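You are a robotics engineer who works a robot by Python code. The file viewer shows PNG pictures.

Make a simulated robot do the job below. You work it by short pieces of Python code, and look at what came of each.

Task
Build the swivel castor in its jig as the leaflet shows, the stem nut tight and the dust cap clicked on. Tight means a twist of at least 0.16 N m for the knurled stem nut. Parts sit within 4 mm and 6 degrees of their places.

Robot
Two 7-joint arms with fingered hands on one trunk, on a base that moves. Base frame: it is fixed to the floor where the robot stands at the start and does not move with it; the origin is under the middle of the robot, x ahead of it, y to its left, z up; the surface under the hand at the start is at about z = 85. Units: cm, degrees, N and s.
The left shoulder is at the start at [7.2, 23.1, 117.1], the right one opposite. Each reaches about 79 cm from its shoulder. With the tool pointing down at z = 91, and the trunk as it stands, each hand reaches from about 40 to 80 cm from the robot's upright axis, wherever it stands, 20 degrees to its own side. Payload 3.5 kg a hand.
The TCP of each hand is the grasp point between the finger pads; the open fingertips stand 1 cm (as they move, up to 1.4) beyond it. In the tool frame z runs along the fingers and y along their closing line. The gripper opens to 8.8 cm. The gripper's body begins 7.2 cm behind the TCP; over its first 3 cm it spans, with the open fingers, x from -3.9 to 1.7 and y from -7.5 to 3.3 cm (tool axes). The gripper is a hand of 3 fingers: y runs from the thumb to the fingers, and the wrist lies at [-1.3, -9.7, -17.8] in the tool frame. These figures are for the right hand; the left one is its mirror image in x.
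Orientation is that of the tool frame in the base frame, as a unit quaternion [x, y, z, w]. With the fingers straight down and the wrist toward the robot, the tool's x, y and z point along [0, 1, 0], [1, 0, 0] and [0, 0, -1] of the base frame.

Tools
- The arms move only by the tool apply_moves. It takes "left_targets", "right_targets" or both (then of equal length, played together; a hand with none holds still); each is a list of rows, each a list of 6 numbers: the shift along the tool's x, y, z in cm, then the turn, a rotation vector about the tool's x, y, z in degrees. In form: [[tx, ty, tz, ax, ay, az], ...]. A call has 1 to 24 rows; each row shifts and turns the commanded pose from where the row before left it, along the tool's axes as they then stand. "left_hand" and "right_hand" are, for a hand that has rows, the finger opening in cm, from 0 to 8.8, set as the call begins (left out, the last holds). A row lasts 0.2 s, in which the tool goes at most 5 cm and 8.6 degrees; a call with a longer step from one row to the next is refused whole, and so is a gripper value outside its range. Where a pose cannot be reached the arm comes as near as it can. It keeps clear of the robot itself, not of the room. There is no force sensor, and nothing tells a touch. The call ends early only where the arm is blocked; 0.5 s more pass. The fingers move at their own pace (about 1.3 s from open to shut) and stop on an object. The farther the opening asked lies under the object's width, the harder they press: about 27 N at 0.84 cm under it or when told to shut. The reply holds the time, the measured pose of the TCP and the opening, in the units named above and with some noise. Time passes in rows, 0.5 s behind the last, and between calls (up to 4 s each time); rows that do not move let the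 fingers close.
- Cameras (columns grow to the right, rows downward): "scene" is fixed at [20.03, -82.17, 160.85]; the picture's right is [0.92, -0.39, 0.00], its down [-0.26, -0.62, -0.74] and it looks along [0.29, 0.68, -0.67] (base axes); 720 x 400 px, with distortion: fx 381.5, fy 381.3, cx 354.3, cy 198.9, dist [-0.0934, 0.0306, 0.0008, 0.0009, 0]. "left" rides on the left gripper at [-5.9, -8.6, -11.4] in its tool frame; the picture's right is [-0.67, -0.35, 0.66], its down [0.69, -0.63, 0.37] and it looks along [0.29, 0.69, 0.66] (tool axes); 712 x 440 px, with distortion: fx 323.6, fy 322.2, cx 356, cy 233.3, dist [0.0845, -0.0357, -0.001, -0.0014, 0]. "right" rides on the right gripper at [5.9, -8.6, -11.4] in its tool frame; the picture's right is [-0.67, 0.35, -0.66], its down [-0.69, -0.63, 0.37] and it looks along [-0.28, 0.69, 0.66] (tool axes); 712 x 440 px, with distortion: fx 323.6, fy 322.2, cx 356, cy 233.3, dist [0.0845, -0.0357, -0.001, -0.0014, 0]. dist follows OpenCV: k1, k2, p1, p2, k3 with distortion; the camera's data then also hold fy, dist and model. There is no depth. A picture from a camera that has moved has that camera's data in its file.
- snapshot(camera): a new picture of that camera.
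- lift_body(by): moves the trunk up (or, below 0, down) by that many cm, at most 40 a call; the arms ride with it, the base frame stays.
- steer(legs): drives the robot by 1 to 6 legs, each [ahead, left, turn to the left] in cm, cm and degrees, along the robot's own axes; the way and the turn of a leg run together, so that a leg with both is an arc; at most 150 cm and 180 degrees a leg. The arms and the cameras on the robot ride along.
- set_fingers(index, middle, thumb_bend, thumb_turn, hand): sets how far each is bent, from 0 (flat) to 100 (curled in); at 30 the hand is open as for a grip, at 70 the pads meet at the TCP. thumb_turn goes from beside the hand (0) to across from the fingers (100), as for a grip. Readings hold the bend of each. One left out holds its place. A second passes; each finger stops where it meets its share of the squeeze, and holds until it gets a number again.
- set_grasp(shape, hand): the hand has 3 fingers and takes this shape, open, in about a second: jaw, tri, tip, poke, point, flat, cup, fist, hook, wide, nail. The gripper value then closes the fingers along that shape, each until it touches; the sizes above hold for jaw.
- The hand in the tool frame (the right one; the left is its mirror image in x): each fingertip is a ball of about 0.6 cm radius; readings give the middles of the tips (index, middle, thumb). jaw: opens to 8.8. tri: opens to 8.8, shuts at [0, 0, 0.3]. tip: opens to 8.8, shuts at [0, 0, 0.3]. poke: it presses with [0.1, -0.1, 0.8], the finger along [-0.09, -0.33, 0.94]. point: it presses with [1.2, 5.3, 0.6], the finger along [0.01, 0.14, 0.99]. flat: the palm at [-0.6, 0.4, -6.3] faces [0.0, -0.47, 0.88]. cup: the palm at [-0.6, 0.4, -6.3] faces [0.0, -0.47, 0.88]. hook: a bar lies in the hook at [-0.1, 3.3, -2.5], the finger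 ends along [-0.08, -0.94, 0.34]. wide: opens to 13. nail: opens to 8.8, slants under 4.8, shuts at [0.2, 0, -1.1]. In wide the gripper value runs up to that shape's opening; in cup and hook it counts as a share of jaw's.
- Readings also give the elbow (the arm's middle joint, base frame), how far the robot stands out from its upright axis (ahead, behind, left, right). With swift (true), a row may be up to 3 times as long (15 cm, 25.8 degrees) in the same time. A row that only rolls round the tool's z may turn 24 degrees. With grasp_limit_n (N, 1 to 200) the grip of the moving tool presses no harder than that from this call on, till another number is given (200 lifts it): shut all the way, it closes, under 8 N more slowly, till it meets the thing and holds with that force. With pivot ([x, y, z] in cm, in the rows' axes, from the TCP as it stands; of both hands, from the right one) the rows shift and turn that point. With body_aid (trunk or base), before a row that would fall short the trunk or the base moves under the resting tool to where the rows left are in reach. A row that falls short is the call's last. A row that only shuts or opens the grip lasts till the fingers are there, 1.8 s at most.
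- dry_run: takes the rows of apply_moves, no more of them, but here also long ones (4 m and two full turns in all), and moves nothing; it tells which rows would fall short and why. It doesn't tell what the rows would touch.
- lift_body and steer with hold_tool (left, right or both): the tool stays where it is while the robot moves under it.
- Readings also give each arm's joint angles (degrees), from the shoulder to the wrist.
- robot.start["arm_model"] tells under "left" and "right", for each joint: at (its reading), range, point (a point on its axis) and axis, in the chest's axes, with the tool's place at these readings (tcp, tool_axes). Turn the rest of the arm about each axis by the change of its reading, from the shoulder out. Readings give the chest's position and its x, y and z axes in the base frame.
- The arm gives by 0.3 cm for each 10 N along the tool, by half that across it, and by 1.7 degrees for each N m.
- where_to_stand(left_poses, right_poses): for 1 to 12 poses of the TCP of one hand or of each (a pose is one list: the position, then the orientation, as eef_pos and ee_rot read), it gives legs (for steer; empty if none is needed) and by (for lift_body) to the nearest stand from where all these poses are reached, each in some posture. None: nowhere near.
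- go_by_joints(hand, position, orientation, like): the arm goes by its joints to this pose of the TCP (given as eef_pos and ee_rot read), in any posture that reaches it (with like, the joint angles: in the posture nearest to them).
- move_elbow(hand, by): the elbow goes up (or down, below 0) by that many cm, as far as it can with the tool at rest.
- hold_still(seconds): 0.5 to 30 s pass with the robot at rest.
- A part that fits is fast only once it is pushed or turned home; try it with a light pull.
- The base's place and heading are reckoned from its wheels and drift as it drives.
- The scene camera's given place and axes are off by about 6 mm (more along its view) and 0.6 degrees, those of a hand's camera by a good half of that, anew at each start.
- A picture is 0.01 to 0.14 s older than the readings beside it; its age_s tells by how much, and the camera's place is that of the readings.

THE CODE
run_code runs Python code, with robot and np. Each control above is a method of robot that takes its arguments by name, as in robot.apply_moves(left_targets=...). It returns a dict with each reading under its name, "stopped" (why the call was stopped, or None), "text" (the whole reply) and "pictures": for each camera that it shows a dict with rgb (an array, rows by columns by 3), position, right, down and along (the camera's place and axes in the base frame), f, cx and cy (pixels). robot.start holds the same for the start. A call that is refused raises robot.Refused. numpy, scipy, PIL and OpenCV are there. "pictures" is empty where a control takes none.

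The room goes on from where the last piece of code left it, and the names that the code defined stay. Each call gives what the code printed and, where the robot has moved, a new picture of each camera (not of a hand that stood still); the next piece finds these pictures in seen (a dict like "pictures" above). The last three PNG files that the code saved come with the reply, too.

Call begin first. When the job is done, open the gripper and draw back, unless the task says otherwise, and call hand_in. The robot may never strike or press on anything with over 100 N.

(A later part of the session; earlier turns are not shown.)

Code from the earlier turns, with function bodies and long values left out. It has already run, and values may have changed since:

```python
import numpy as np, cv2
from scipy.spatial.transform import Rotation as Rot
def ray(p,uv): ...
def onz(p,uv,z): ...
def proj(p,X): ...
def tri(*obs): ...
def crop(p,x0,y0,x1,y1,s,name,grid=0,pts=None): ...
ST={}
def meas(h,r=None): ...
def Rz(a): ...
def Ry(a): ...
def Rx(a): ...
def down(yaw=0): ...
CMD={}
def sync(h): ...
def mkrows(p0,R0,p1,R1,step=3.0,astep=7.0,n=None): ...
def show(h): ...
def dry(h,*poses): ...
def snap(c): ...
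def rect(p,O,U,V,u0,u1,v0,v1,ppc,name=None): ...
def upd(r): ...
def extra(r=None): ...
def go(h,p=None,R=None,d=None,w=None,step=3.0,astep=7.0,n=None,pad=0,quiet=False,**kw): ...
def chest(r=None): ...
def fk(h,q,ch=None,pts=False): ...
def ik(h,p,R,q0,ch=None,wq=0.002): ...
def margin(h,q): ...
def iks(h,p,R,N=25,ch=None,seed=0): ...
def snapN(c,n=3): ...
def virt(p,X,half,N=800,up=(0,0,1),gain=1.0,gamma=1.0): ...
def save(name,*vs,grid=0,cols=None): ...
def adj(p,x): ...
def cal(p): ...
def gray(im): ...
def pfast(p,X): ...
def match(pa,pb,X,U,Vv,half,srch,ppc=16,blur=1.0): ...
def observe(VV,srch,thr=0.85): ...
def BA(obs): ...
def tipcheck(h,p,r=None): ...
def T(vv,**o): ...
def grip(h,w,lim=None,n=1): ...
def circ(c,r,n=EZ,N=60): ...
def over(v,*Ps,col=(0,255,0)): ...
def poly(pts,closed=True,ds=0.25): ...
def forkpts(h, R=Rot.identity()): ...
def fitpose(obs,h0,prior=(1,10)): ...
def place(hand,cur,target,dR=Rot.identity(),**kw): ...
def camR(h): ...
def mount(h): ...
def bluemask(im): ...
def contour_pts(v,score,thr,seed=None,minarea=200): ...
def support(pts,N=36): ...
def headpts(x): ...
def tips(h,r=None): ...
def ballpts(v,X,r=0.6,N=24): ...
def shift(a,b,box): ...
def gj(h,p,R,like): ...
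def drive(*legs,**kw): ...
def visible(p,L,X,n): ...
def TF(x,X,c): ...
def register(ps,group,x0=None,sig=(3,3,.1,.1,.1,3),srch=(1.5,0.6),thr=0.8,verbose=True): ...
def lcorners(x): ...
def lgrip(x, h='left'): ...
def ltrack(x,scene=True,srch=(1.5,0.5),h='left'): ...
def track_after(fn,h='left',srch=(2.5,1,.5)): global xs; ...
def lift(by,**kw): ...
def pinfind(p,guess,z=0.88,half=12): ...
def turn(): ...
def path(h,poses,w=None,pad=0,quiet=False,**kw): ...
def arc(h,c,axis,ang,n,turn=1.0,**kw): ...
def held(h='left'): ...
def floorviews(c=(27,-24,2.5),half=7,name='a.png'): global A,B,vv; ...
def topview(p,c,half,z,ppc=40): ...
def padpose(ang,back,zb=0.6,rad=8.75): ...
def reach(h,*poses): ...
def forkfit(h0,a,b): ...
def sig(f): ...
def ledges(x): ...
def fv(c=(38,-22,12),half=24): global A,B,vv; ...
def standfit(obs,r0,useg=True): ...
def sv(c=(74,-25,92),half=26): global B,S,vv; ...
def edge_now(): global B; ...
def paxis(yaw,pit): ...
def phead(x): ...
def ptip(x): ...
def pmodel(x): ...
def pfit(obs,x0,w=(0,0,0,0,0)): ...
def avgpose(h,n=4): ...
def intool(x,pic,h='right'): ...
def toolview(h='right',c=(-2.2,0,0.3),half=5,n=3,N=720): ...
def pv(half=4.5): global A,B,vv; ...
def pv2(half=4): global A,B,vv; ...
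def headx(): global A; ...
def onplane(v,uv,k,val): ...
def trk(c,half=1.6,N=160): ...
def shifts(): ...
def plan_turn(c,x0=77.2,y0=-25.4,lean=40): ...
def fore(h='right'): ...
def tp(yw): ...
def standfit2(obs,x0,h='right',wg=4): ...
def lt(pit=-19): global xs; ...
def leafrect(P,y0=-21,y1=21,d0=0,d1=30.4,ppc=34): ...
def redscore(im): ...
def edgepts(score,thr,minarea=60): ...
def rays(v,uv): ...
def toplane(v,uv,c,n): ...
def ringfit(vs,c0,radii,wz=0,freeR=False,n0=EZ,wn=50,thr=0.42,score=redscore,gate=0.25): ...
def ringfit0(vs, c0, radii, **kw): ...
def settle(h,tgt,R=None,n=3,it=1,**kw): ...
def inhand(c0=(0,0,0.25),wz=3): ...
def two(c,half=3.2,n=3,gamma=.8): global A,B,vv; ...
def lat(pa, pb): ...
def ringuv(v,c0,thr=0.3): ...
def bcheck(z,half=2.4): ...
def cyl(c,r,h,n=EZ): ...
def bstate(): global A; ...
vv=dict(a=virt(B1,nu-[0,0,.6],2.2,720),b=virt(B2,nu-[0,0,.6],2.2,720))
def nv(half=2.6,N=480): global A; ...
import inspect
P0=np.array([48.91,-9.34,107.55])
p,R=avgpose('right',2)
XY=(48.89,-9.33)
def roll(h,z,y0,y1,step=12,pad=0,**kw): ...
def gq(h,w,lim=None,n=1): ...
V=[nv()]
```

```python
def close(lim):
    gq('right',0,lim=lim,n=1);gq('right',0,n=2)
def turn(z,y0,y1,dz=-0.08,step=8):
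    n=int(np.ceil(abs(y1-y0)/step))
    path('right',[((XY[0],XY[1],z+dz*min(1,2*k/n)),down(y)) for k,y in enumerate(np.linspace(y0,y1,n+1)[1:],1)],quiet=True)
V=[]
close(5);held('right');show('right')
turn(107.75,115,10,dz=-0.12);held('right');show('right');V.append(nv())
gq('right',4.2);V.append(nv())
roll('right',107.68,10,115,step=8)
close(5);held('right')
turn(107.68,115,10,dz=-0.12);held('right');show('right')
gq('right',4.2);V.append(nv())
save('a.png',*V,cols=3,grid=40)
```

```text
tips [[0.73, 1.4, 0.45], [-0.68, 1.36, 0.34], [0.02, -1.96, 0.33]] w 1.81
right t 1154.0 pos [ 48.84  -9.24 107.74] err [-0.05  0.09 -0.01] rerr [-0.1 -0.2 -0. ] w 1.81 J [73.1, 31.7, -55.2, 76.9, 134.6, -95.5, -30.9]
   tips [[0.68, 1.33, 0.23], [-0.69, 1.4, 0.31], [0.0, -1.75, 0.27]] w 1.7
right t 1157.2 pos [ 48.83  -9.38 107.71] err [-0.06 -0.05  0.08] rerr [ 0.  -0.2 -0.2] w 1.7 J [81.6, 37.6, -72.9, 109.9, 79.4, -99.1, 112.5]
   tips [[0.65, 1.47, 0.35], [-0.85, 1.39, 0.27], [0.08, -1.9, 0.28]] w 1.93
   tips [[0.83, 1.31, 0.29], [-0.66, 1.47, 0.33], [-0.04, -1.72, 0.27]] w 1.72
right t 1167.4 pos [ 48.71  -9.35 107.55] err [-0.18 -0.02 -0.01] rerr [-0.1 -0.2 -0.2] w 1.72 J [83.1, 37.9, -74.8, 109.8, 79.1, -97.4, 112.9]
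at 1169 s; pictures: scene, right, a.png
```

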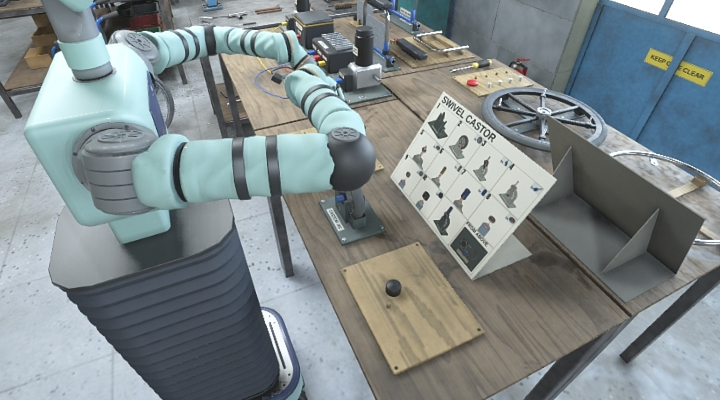

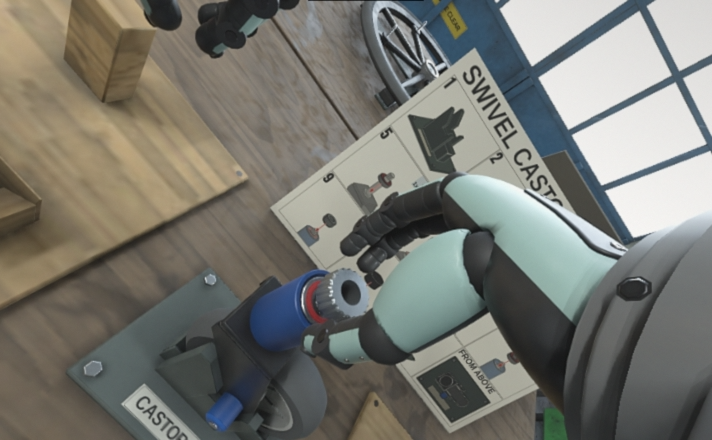

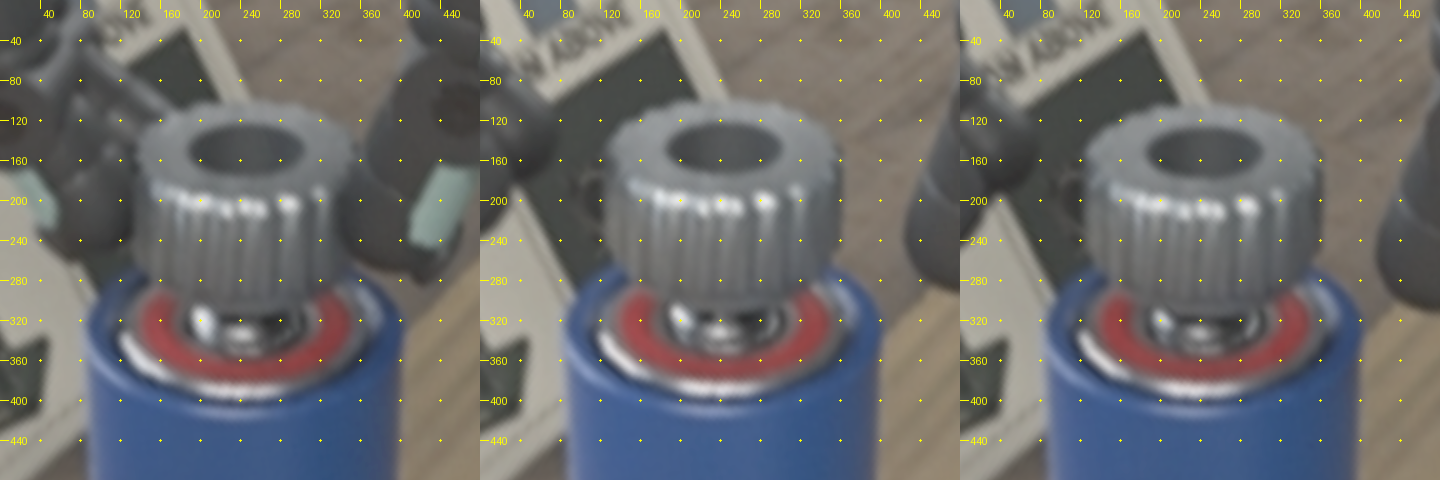

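```python
import cv2
def img(v): return np.asarray(v['rgb'] if isinstance(v,dict) else v)
v0=V[-1];TP=cv2.cvtColor(img(v0).astype(np.uint8),cv2.COLOR_RGB2GRAY)[118:186,170:320].astype(np.float32)
TH=cv2.cvtColor(img(v0).astype(np.uint8),cv2.COLOR_RGB2GRAY)[370:430,100:390].astype(np.float32)
def match(g,t,x0,y0):
    r=cv2.matchTemplate(g,t,cv2.TM_CCOEFF_NORMED);_,m,_,l=cv2.minMaxLoc(r);x,y=l
    def sp(a,b,c): return 0.5*(a-c)/(a-2*b+c)
    return round(x+sp(r[y,x-1],r[y,x],r[y,x+1])-x0,1),round(y+sp(r[y-1,x],r[y,x],r[y+1,x])-y0,1),round(m,2)
def nutpos(v):
    g=cv2.cvtColor(img(v).astype(np.uint8),cv2.COLOR_RGB2GRAY).astype(np.float32)
    return match(g,TP,170,118),match(g,TH,100,370)
ZN=107.62
def stroke(lim=5,y0=115,y1=10,dz=-0.1):
    global ZN
    roll('right',ZN,y1,y0,step=8.4)
    close(lim);w=ST['r']['right_fingertips']
    turn(ZN,y0,y1,dz=dz);p,R=meas('right');e=np.round(p-CMD['right'][0],2);re=np.round((R*CMD['right'][1].inv()).as_rotvec(degrees=True),1)
    gq('right',4.2);v=nv();print(round(ZN,2),'err',e,re,'nut',nutpos(v));return v
V=[]
for k in range(4):
    V.append(stroke());ZN-=0.05
show('right')
save('a.png',*V,cols=4,grid=40)
```

```text
107.62 err [-0.11 -0.07  0.05] [ 0.  -0.2 -0.2] nut ((np.float32(0.9), np.float32(3.5), 1.0), (np.float32(1.3), np.float32(-0.5), 1.0))
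107.57 err [ 0.09 -0.01  0.17] [-0.1 -0.1 -0.2] nut ((np.float32(3.0), np.float32(8.3), 0.99), (np.float32(3.2), np.float32(0.8), 0.99))
107.52 err [-0.02 -0.12  0.09] [ 0.1 -0.6 -0.2] nut ((np.float32(4.3), np.float32(11.9), 0.99), (np.float32(4.6), np.float32(0.9), 0.99))
107.47 err [ 0.1  -0.16  0.04] [ 0.3 -0.4 -0. ] nut ((np.float32(4.9), np.float32(16.4), 0.99), (np.float32(4.3), np.float32(1.2), 0.99))
right t 1209.5 pos [ 48.92  -9.17 107.51] err [0.03 0.16 0.14] rerr [-0.2 -0.3  0.1] w 4.19 J [88.3, 38.9, -81.5, 109.6, 79.0, -90.7, 113.6]
at 1209 s; pictures: scene, a.png
```

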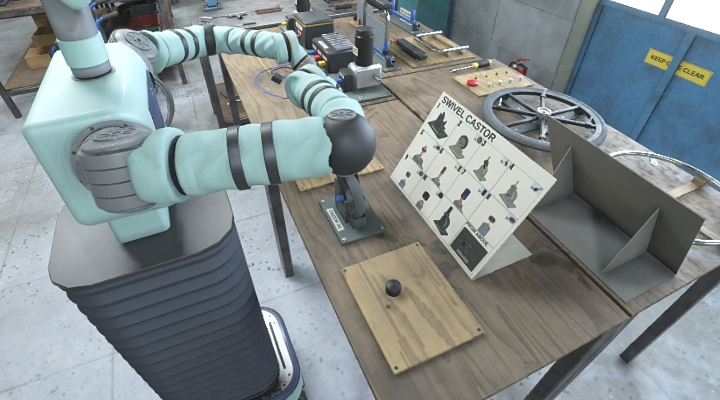

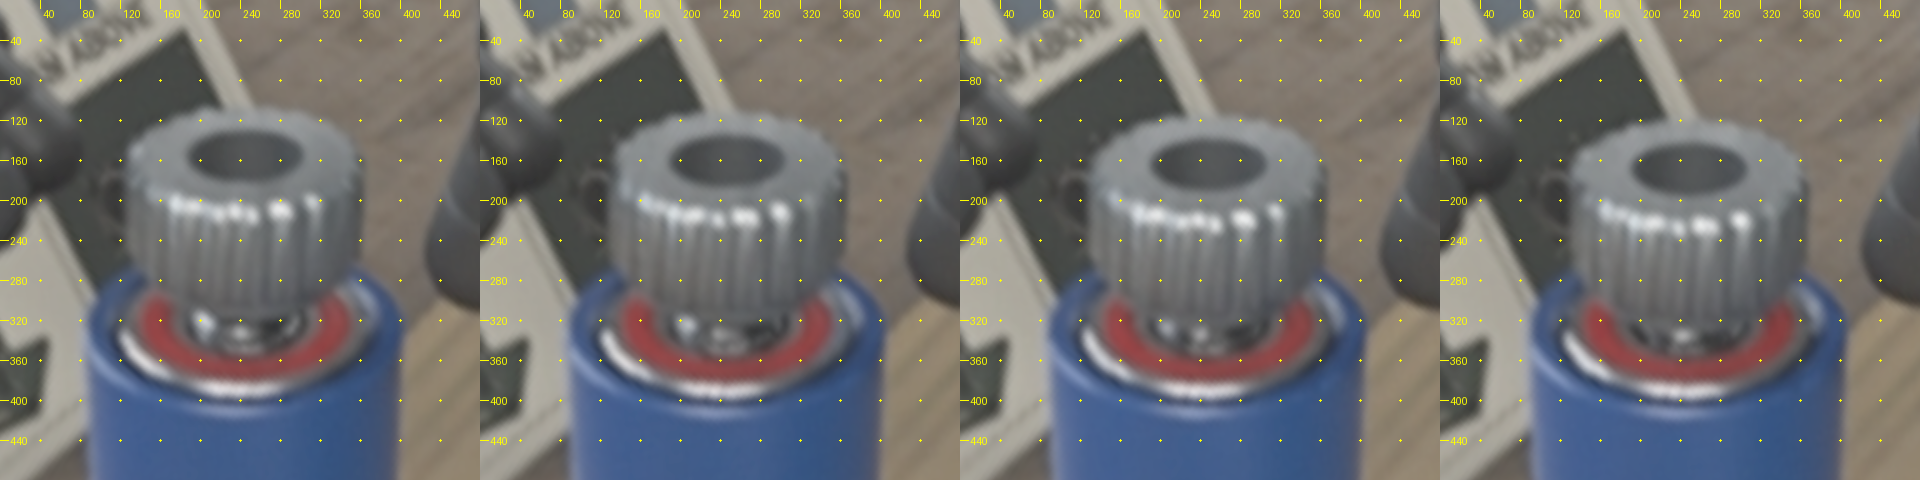

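```python
V=[]
for k in range(4):
    V.append(stroke());ZN-=0.05
show('right')
save('a.png',*V,cols=4,grid=40)
```

```text
107.42 err [ 0.   -0.1   0.16] [ 0.3 -0.2 -0.2] nut ((np.float32(6.9), np.float32(21.2), 0.99), (np.float32(7.3), np.float32(2.7), 0.99))
107.37 err [-0.07  0.01  0.22] [-0.  -0.4  0.2] nut ((np.float32(9.1), np.float32(24.7), 0.99), (np.float32(8.7), np.float32(2.3), 0.99))
107.32 err [0.01 0.01 0.28] [ 0.  -0.5  0.1] nut ((np.float32(9.0), np.float32(28.7), 0.99), (np.float32(8.7), np.float32(2.3), 0.99))
107.27 err [-0.09 -0.06  0.34] [ 0.4 -0.3  0.2] nut ((np.float32(9.1), np.float32(33.1), 0.99), (np.float32(8.9), np.float32(3.2), 0.99))
right t 1249.8 pos [ 48.77  -9.21 107.54] err [-0.12  0.12  0.37] rerr [-0.1 -0.2  0.4] w 4.06 J [95.0, 39.4, -89.8, 109.7, 78.3, -82.6, 115.1]
at 1250 s; pictures: scene, a.png
```

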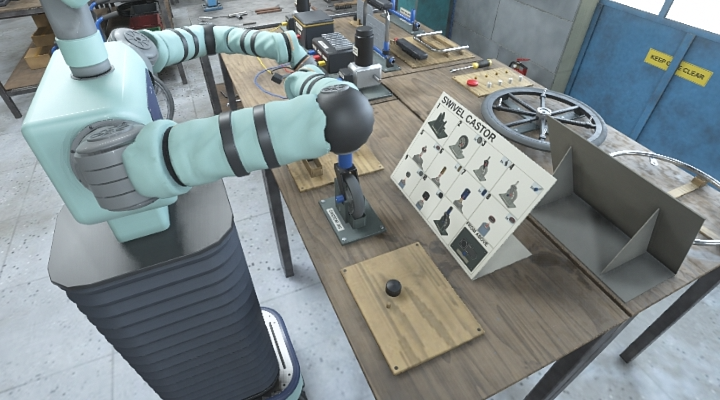

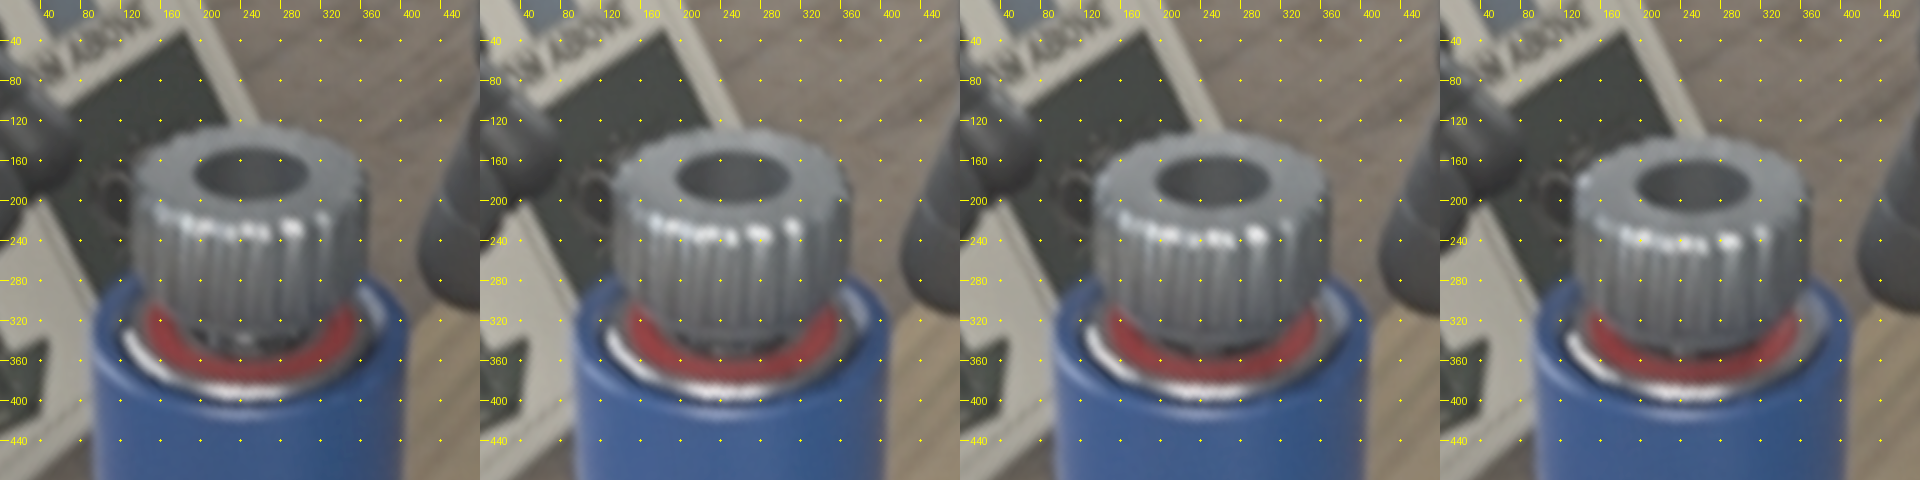

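```python
print(ST['r']['right_elbow'],ST['r'].get('chest_pos'),[k for k in ST['r'] if 'chest' in k])
r=upd(robot.move_elbow(hand='right',by=-10));print(r['stopped'],r['right_elbow']);show('right');show('left')
p,R=avgpose('right',2);print(p-CMD['right'][0])
v=nv();print(nutpos(v));save('a.png',v,toolview())
```

```text
[35.91, -39.42, 133.54] None ['chest position', 'chest axes']
None [35.27, -40.99, 124.7]
right t 1250.9 pos [ 48.83  -9.19 107.52] err [-0.06  0.14  0.35] rerr [ 0.  -0.2  0.4] w 4.14 J [77.6, 36.2, -69.5, 109.6, 77.8, -101.7, 110.7]
left t 1250.9 pos [ 50.7    4.42 108.53] err [-0.3  -0.08  0.03] rerr [-0.2 -0.1  0.1] w 0.59 J [54.0, 62.2, -49.5, 114.3, 80.9, -56.0, 32.8]
[0.085 0.13  0.155]
((np.float32(10.3), np.float32(32.7), 0.99), (np.float32(10.4), np.float32(2.9), 0.99))
at 1252 s; pictures: scene, a.png
```

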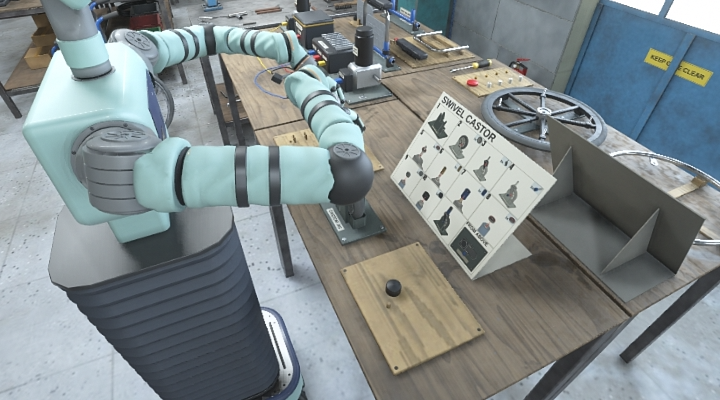

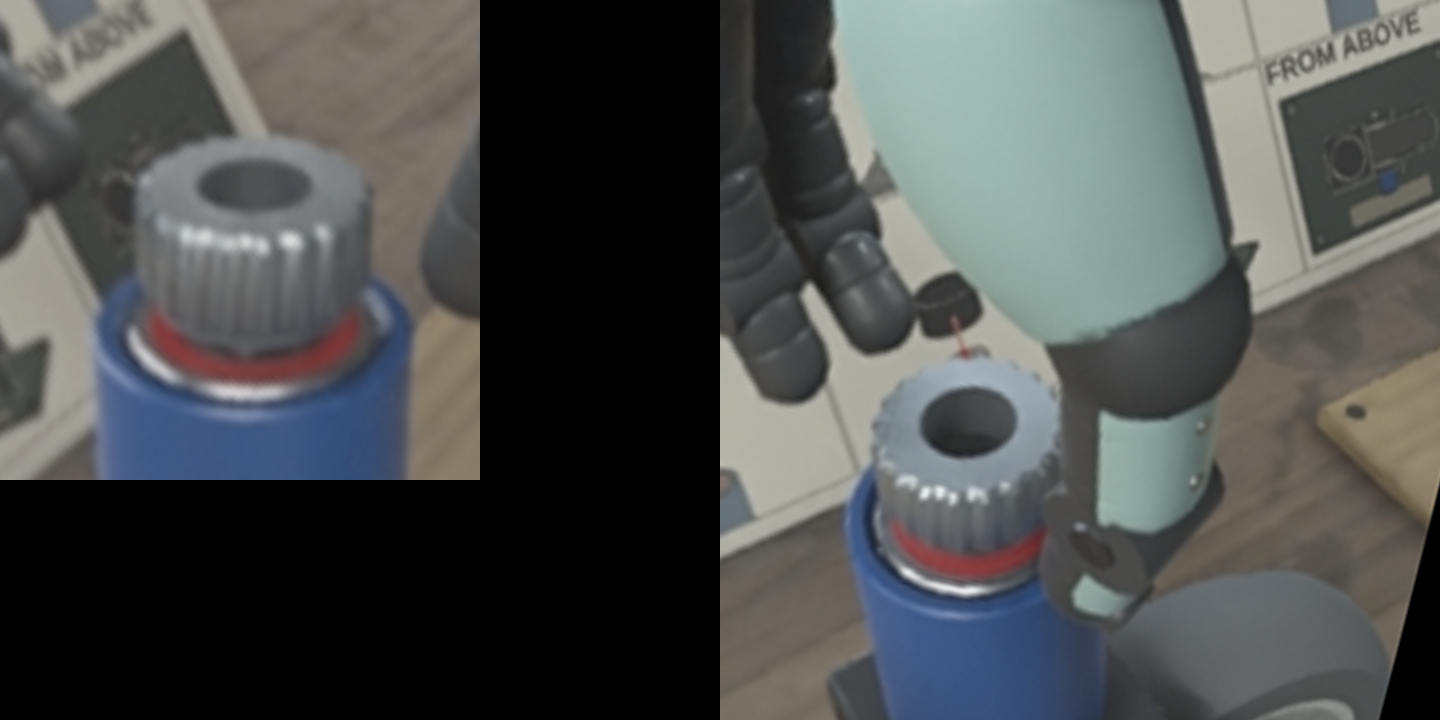

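```python
print({k:v for k,v in ST['r'].items() if 'base' in k or 'chest' in k})
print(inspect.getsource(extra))
two((48.8,-9.3,107.2),2.4)
save('a.png',vv['a'],vv['b'],grid=60)
show('right')
```

```text
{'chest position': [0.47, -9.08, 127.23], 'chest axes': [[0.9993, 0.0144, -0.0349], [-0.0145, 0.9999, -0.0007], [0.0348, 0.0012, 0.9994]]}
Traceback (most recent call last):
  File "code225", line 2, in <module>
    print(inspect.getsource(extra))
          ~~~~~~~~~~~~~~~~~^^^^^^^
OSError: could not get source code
at 1252 s; pictures: none, as the robot has not moved
```

```python
two((48.8,-9.3,107.2),2.4)
save('a.png',vv['a'],vv['b'],grid=60)
show('right');print(ST['r']['text'][:1500])
```

```text
right t 1251.5 pos [ 48.96  -9.2  107.33] err [0.07 0.13 0.16] rerr [-0.1 -0.2  0.4] w 4.14 J [77.6, 36.2, -69.5, 109.6, 77.8, -101.7, 110.7]
time: 1251.5
left_eef_pos: [50.73, 4.41, 108.56]
left_ee_rot: [0.918, 0.381, 0.04, 0.098]
left_gripper_width: 0.59
left_shape: jaw
left_bend: [68.0, 67.0, 67.0, 100.0]
left_fingertips: [[-0.48, 0.87, 0.32], [0.92, 0.94, 0.22], [0.02, -0.93, 0.19]]
left_joint angles: [54.1, 62.3, -49.5, 114.3, 80.9, -56.0, 32.8]
left_elbow: [24.35, 37.18, 121.92]
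right_eef_pos: [48.96, -9.2, 107.33]
right_ee_rot: [0.64, 0.768, 0.001, 0.002]
right_gripper_width: 4.14
right_shape: tri
right_bend: [51.0, 51.0, 52.0, 100.0]
right_fingertips: [[0.7, 2.68, 0.3], [-0.82, 2.71, 0.29], [0.03, -2.82, 0.24]]
right_joint angles: [77.6, 36.2, -69.5, 109.6, 77.8, -101.7, 110.7]
right_elbow: [35.33, -40.61, 124.86]
right joints allow a turn about the tool's z of: [80.0, -150.0]
trunk travel left (down, up): [-34.6, 10.9]
robot x, y, heading: [2.17, -8.98, 0.8]
stands out: [52.5, 26.4, 53.3, 37.4]
chest position: [0.47, -9.08, 127.23]
chest axes: [[0.9993, 0.0144, -0.0349], [-0.0145, 0.9999, -0.0007], [0.0348, 0.0012, 0.9994]]
at 1252 s; pictures: a.png
```

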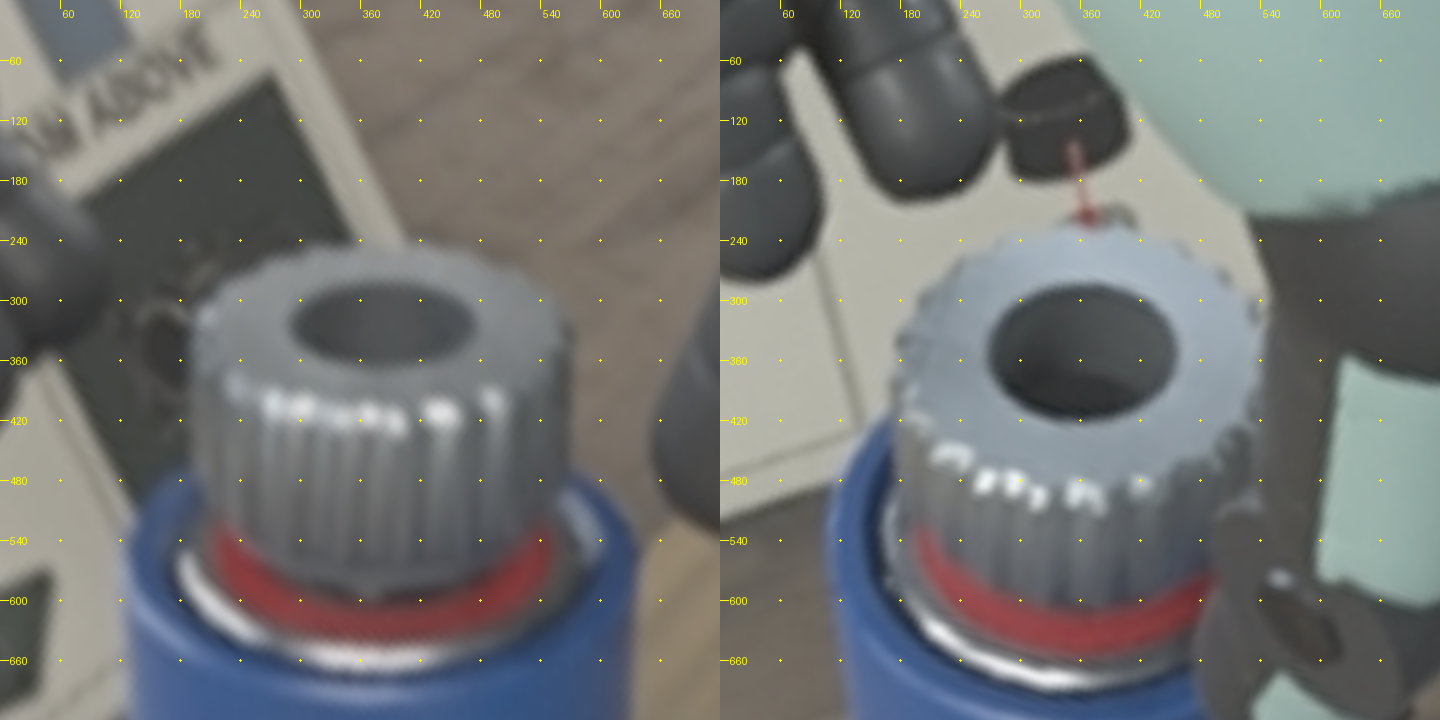

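```python
XY=(48.85,-9.35)
V=[]
for k in range(4):
    V.append(stroke());ZN-=0.05
show('right')
save('a.png',*V,cols=4,grid=40)
```

```text
107.22 err [0.05 0.   0.22] [ 0.2 -0.3  0.2] nut ((np.float32(9.8), np.float32(36.1), 0.99), (np.float32(10.4), np.float32(2.6), 0.98))
107.17 err [-0.07 -0.33  0.34] [ 0.1 -0.4  0.5] nut ((np.float32(10.3), np.float32(42.0), 0.99), (np.float32(11.6), np.float32(3.0), 0.97))
107.12 err [-0.05 -0.26  0.36] [ 0.1 -0.1  0.4] nut ((np.float32(12.1), np.float32(45.6), 0.99), (np.float32(13.1), np.float32(2.4), 0.97))
107.07 err [-0.03 -0.22  0.38] [-0.1 -0.2  0.1] nut ((np.float32(14.6), np.float32(49.8), 0.99), (np.float32(16.1), np.float32(2.9), 0.98))
right t 1292.8 pos [ 48.68  -9.07 107.34] err [-0.17  0.28  0.37] rerr [-0.2 -0.   0.1] w 4.04 J [83.8, 38.0, -76.1, 109.8, 79.0, -96.0, 112.6]
at 1293 s; pictures: scene, a.png
```

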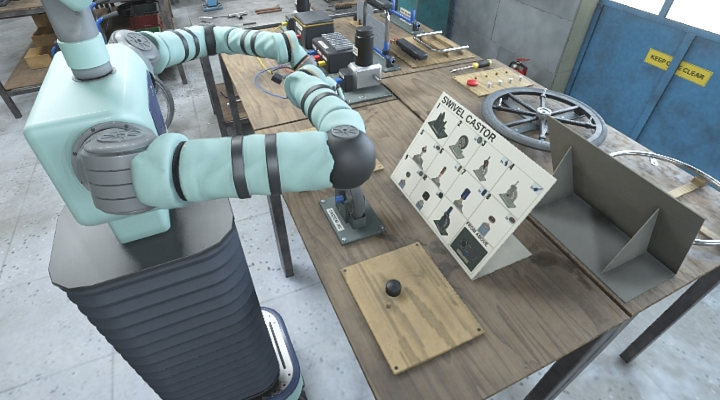

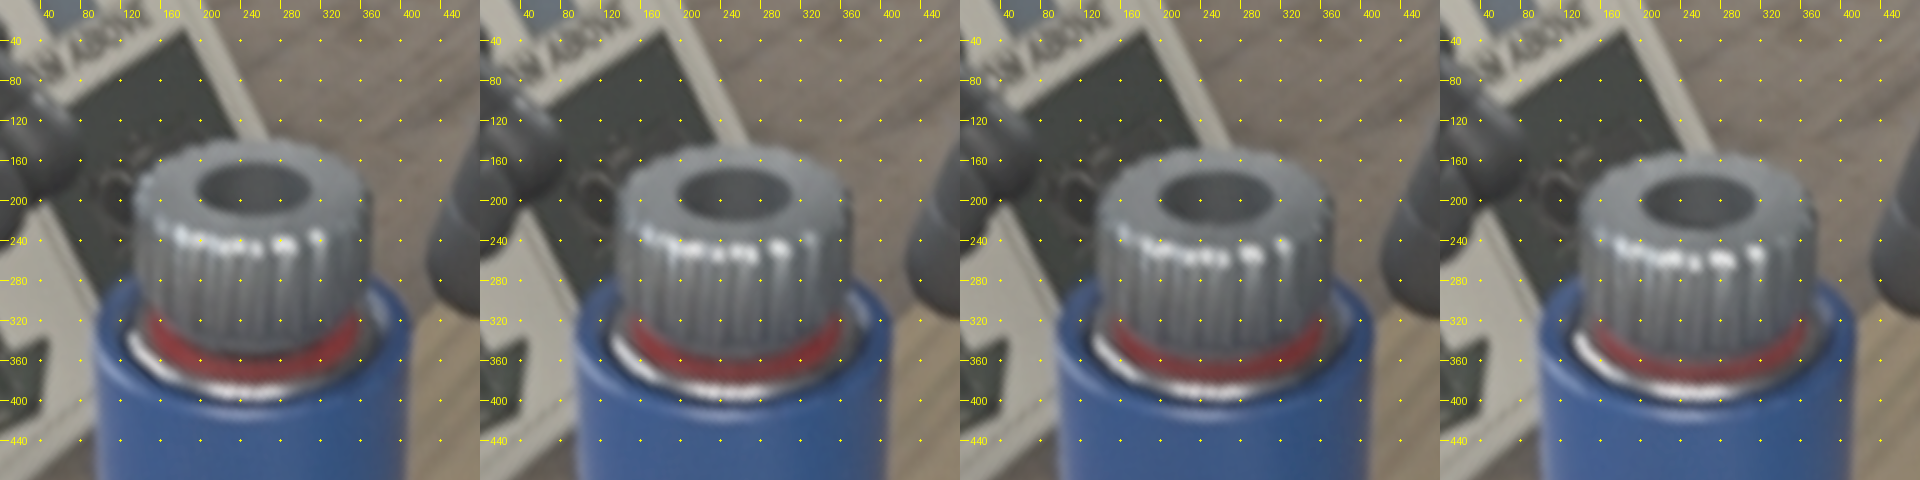

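```python
p,R=avgpose('right',3);print(p,p-CMD['right'][0]);show('left')
two((48.8,-9.3,107.1),2.4)
save('a.png',vv['a'],vv['b'],grid=60)
save('b.png',toolview(),grid=60)
print([l for l in ST['r']['text'].split('\n') if 'robot' in l or 'chest' in l])
```

```text
[ 48.68  -9.08 107.33] [-0.17  0.27  0.36]
left t 1293.7 pos [ 50.81   4.45 108.55] err [-0.19 -0.05  0.05] rerr [-0.2 -0.1  0.1] w 0.59 J [54.4, 62.4, -49.4, 114.5, 81.2, -56.2, 33.0]
['robot x, y, heading: [2.17, -8.98, 0.8]', 'chest position: [0.54, -9.07, 126.86]', 'chest axes: [[0.9992, 0.0144, -0.0361], [-0.0145, 0.9999, -0.0007], [0.0361, 0.0013, 0.9993]]']
at 1294 s; pictures: scene, a.png, b.png
```

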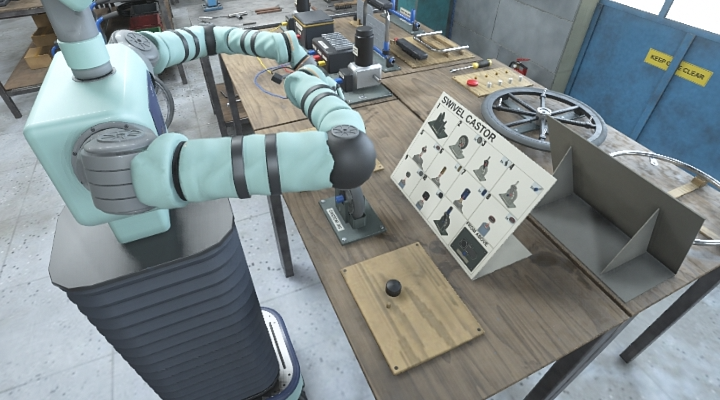

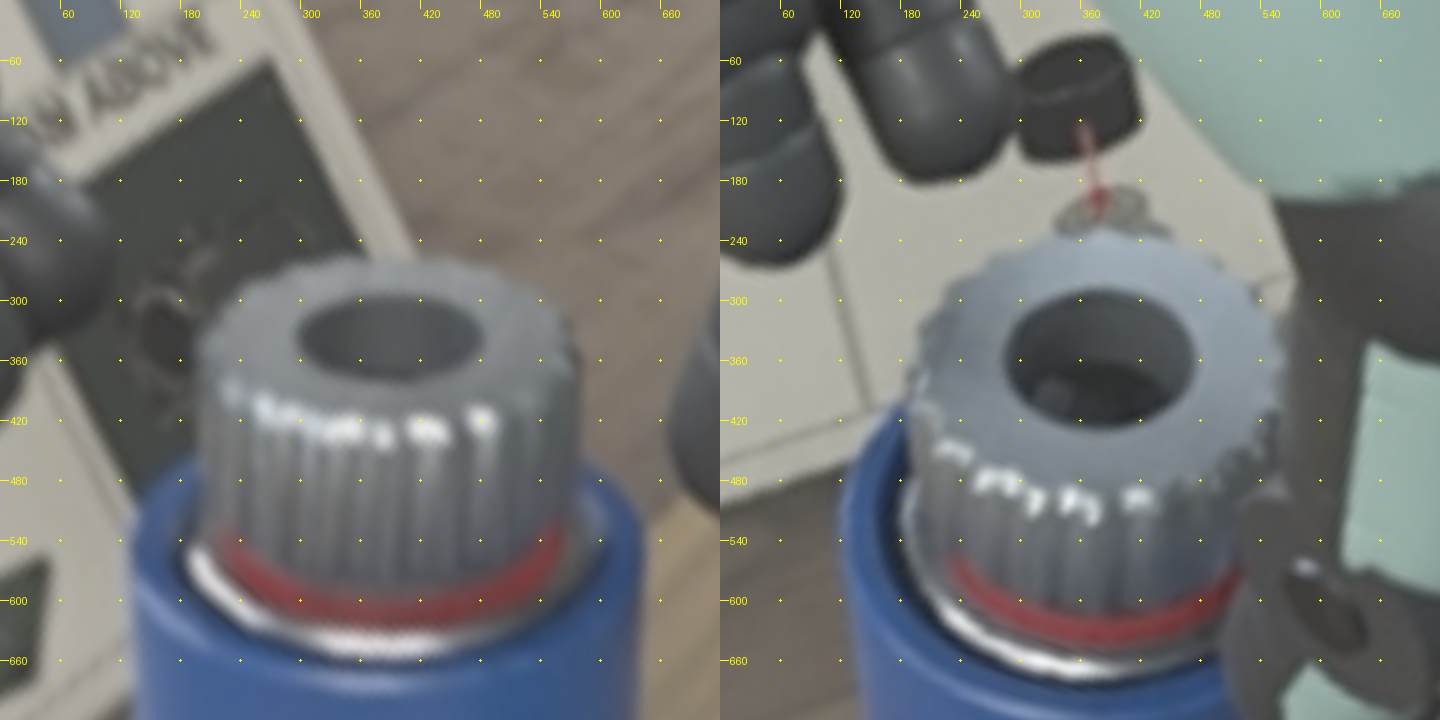

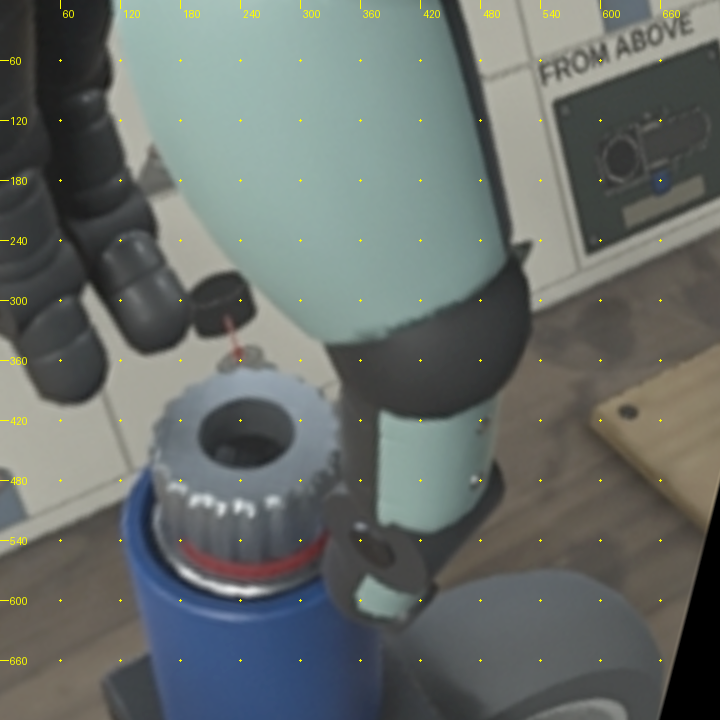

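```python
print(T(vv,a=(389,338),b=(379,359)))
print(lat((389,338),(379,359)))
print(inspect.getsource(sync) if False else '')
```

```text
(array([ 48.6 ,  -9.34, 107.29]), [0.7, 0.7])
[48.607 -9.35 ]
at 1294 s; pictures: none, as the robot has not moved
```

```python
CMD['right']=(np.array([48.72,-9.15,107.28]),down(10))
XY=(48.62,-9.32);ZN=107.1
go('right',(XY[0],XY[1],ZN),down(10),step=0.3,quiet=True)
p,R=avgpose('right',2);print(p,p-CMD['right'][0])
V=[]
for k in range(3):
    V.append(stroke());ZN-=0.05;show('right')
save('a.png',*V,cols=4,grid=40)
```

```text
[ 48.61  -9.58 107.15] [-0.01 -0.26  0.05]
107.1 err [ 0.06 -0.13  0.01] [-0.4 -0.1  0.7] nut ((np.float32(11.2), np.float32(52.8), 0.98), (np.float32(11.8), np.float32(1.5), 0.97))
right t 1304.4 pos [ 48.68  -9.46 107.04] err [ 0.06 -0.14  0.04] rerr [-0.4 -0.1  0.7] w 3.93 J [84.3, 38.6, -77.4, 110.3, 78.4, -94.5, 112.3]
107.05 err [-0.03 -0.25  0.14] [-0.1 -0.3  0.3] nut ((np.float32(11.0), np.float32(56.5), 0.98), (np.float32(12.5), np.float32(1.7), 0.97))
right t 1314.8 pos [ 48.71  -9.32 107.06] err [0.09 0.   0.11] rerr [-0.4 -0.3  0.4] w 4.14 J [87.3, 39.0, -80.6, 110.3, 78.7, -91.8, 113.5]
107.0 err [0.15 0.03 0.14] [0.1 0.1 0.4] nut ((np.float32(5.6), np.float32(55.2), 0.98), (np.float32(7.4), np.float32(0.7), 0.98))
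right t 1325.0 pos [ 48.71  -9.54 106.97] err [ 0.09 -0.22  0.07] rerr [0.  0.  0.5] w 3.96 J [88.2, 39.4, -81.8, 110.4, 78.4, -90.0, 113.5]
at 1325 s; pictures: scene, right, a.png
```

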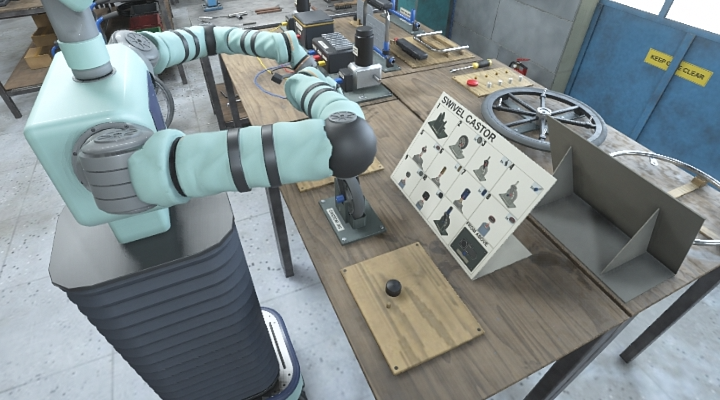

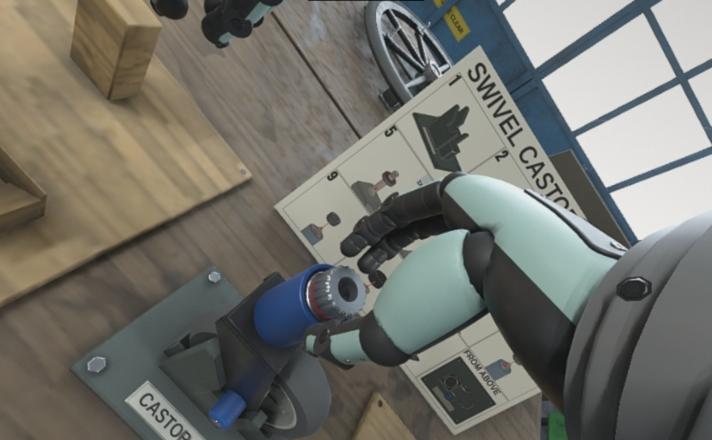

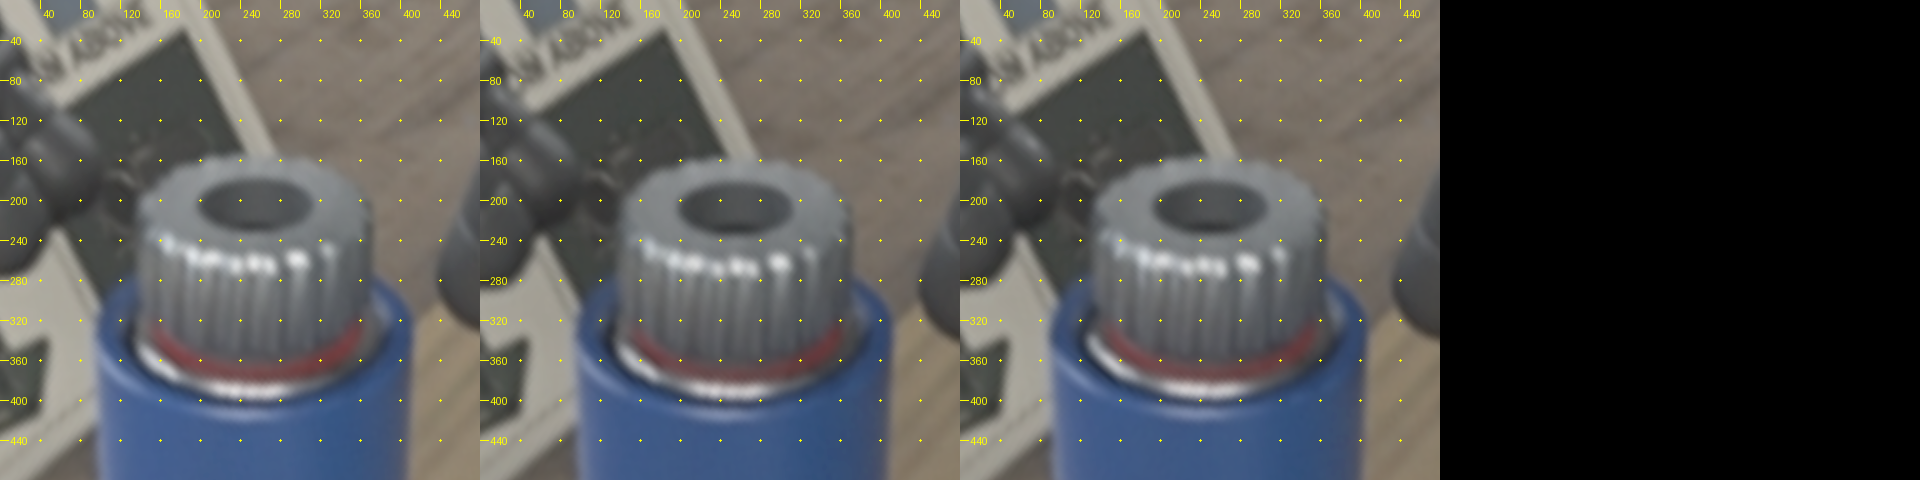

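```python
two((47.5,-11,97),10)
A0,B0=dict(vv['a']),dict(vv['b'])
save('a.png',vv['a'],vv['b'],grid=60)
```

```text
at 1325 s; pictures: a.png
```

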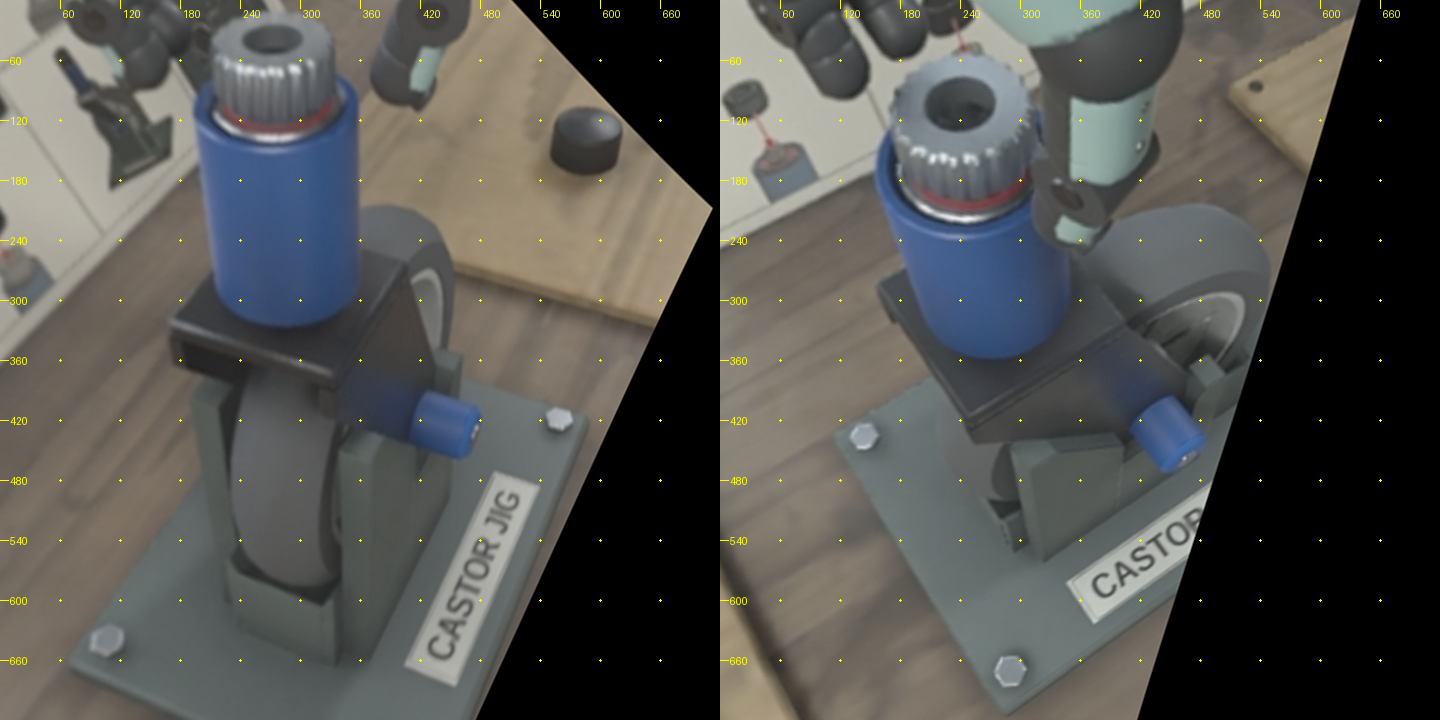

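```python
r=upd(robot.move_elbow(hand='right',by=-5));print(r['stopped'])
XY=(48.62,-9.25);ZN=106.95
def spring(P1,P2):
    # rotation of the right camera between two pictures, from far features (about the tool z), deg
    g1=cv2.cvtColor(np.asarray(P1['rgb']).astype(np.uint8),cv2.COLOR_RGB2GRAY);g2=cv2.cvtColor(np.asarray(P2['rgb']).astype(np.uint8),cv2.COLOR_RGB2GRAY)
    m=np.full(g1.shape,255,np.uint8);m[160:,290:]=0
    p=cv2.goodFeaturesToTrack(g1,300,0.02,6,mask=m);q,s,e=cv2.calcOpticalFlowPyrLK(g1,g2,p,None,winSize=(15,15),maxLevel=2)
    k=s.ravel()==1;p=p[k,0];q=q[k,0]
    a=rays(P1,p.astype(float));b=rays(P1,q.astype(float));a/=np.linalg.norm(a,axis=1)[:,None];b/=np.linalg.norm(b,axis=1)[:,None]
    k=np.ones(len(a),bool)
    for i in range(4):
        R,_=Rot.align_vectors(a[k],b[k]);d=np.linalg.norm(R.apply(b)-a,axis=1);k=d<max(2*np.median(d),1e-4)
    return np.round(R.as_rotvec(degrees=True),2),k.sum(),round(float(np.median(d))*57.3,3)
roll('right',ZN,10,50,step=8)
close(14);held('right');show('right')
V=[nv()]
for y0,y1 in ((50,35),(35,20)):
    turn(ZN,y0,y1,dz=-0.03,step=2.5);show('right');held('right');V.append(nv());print(nutpos(V[-1]))
p,R=avgpose('right',2);print((R*CMD['right'][1].inv()).as_rotvec(degrees=True))
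P1=cal(snapN('right',2))
gq('right',4.2,n=2);P2=cal(snapN('right',2));V.append(nv());print(nutpos(V[-1]))
p,R=avgpose('right',2);print((R*CMD['right'][1].inv()).as_rotvec(degrees=True))
print(spring(P1,P2))
save('a.png',*V,cols=4,grid=40)
```

```text
None
   tips [[0.66, 1.26, 0.27], [-0.72, 1.45, 0.23], [0.08, -1.73, 0.23]] w 1.82
right t 1329.6 pos [ 48.69  -9.26 107.1 ] err [ 0.07 -0.01  0.15] rerr [-0.1 -0.1  0.2] w 1.82 J [71.2, 42.3, -62.9, 106.5, 83.2, -73.5, 50.4]
right t 1331.2 pos [ 48.76  -9.33 107.02] err [ 0.14 -0.08  0.1 ] rerr [0.2 0.  0.6] w 1.77 J [72.8, 41.2, -65.3, 109.4, 76.9, -81.3, 73.3]
   tips [[0.69, 1.17, 0.27], [-0.69, 1.5, 0.25], [-0.28, -1.74, 0.23]] w 1.77
((np.float32(5.3), np.float32(53.0), 0.98), (np.float32(5.9), np.float32(-1.9), 0.97))
right t 1332.7 pos [ 48.69  -9.38 107.14] err [ 0.07 -0.13  0.22] rerr [-0.1 -0.1  0.9] w 1.76 J [75.6, 38.8, -68.1, 110.4, 75.6, -92.5, 95.7]
   tips [[0.82, 1.23, 0.33], [-0.69, 1.5, 0.25], [-0.28, -1.74, 0.23]] w 1.76
((np.float32(8.4), np.float32(45.9), 0.98), (np.float32(8.4), np.float32(-10.1), 0.97))
[-0.113 -0.061  0.809]
((np.float32(13.9), np.float32(57.4), 0.98), (np.float32(12.8), np.float32(4.2), 0.94))
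[-0.066 -0.094  0.682]
(array([-0.22,  0.02, -0.1 ]), np.int64(174), 0.06)
at 1336 s; pictures: scene, right, a.png
```

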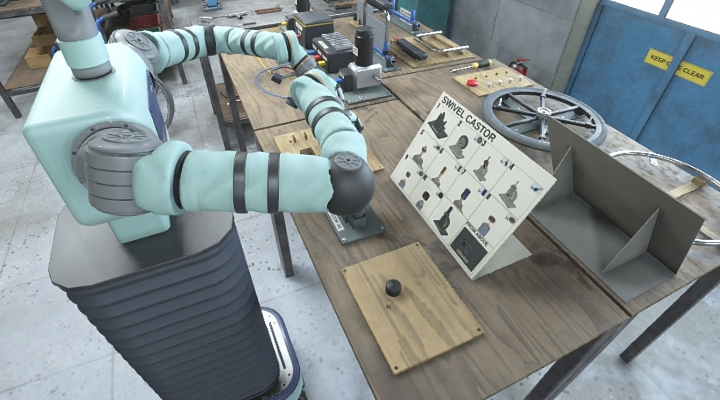

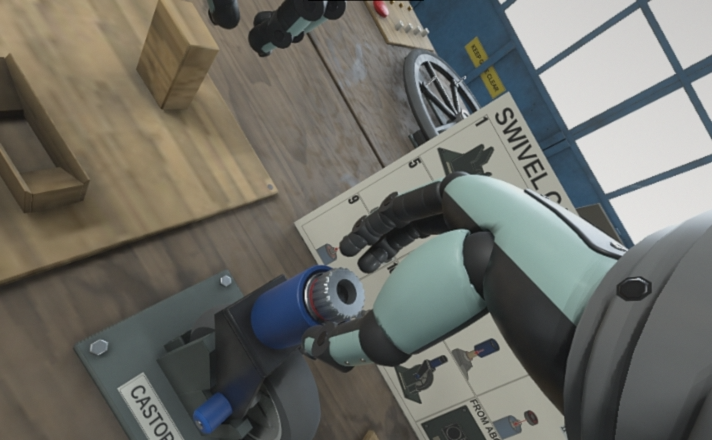

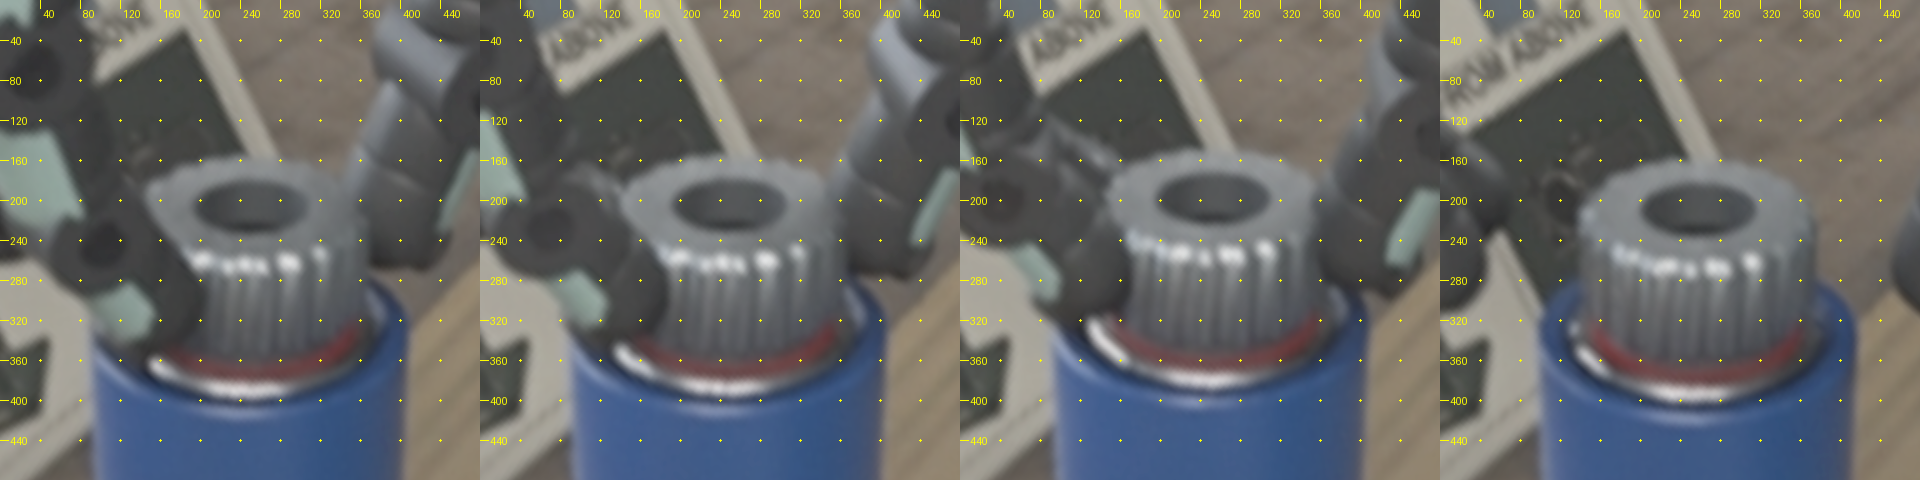

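```python
two((47.5,-11,97),10)
save('a.png',vv['a'],vv['b'],grid=60)
save('b.png',A0,vv['a'],grid=60)
```

```text
at 1336 s; pictures: a.png, b.png
```

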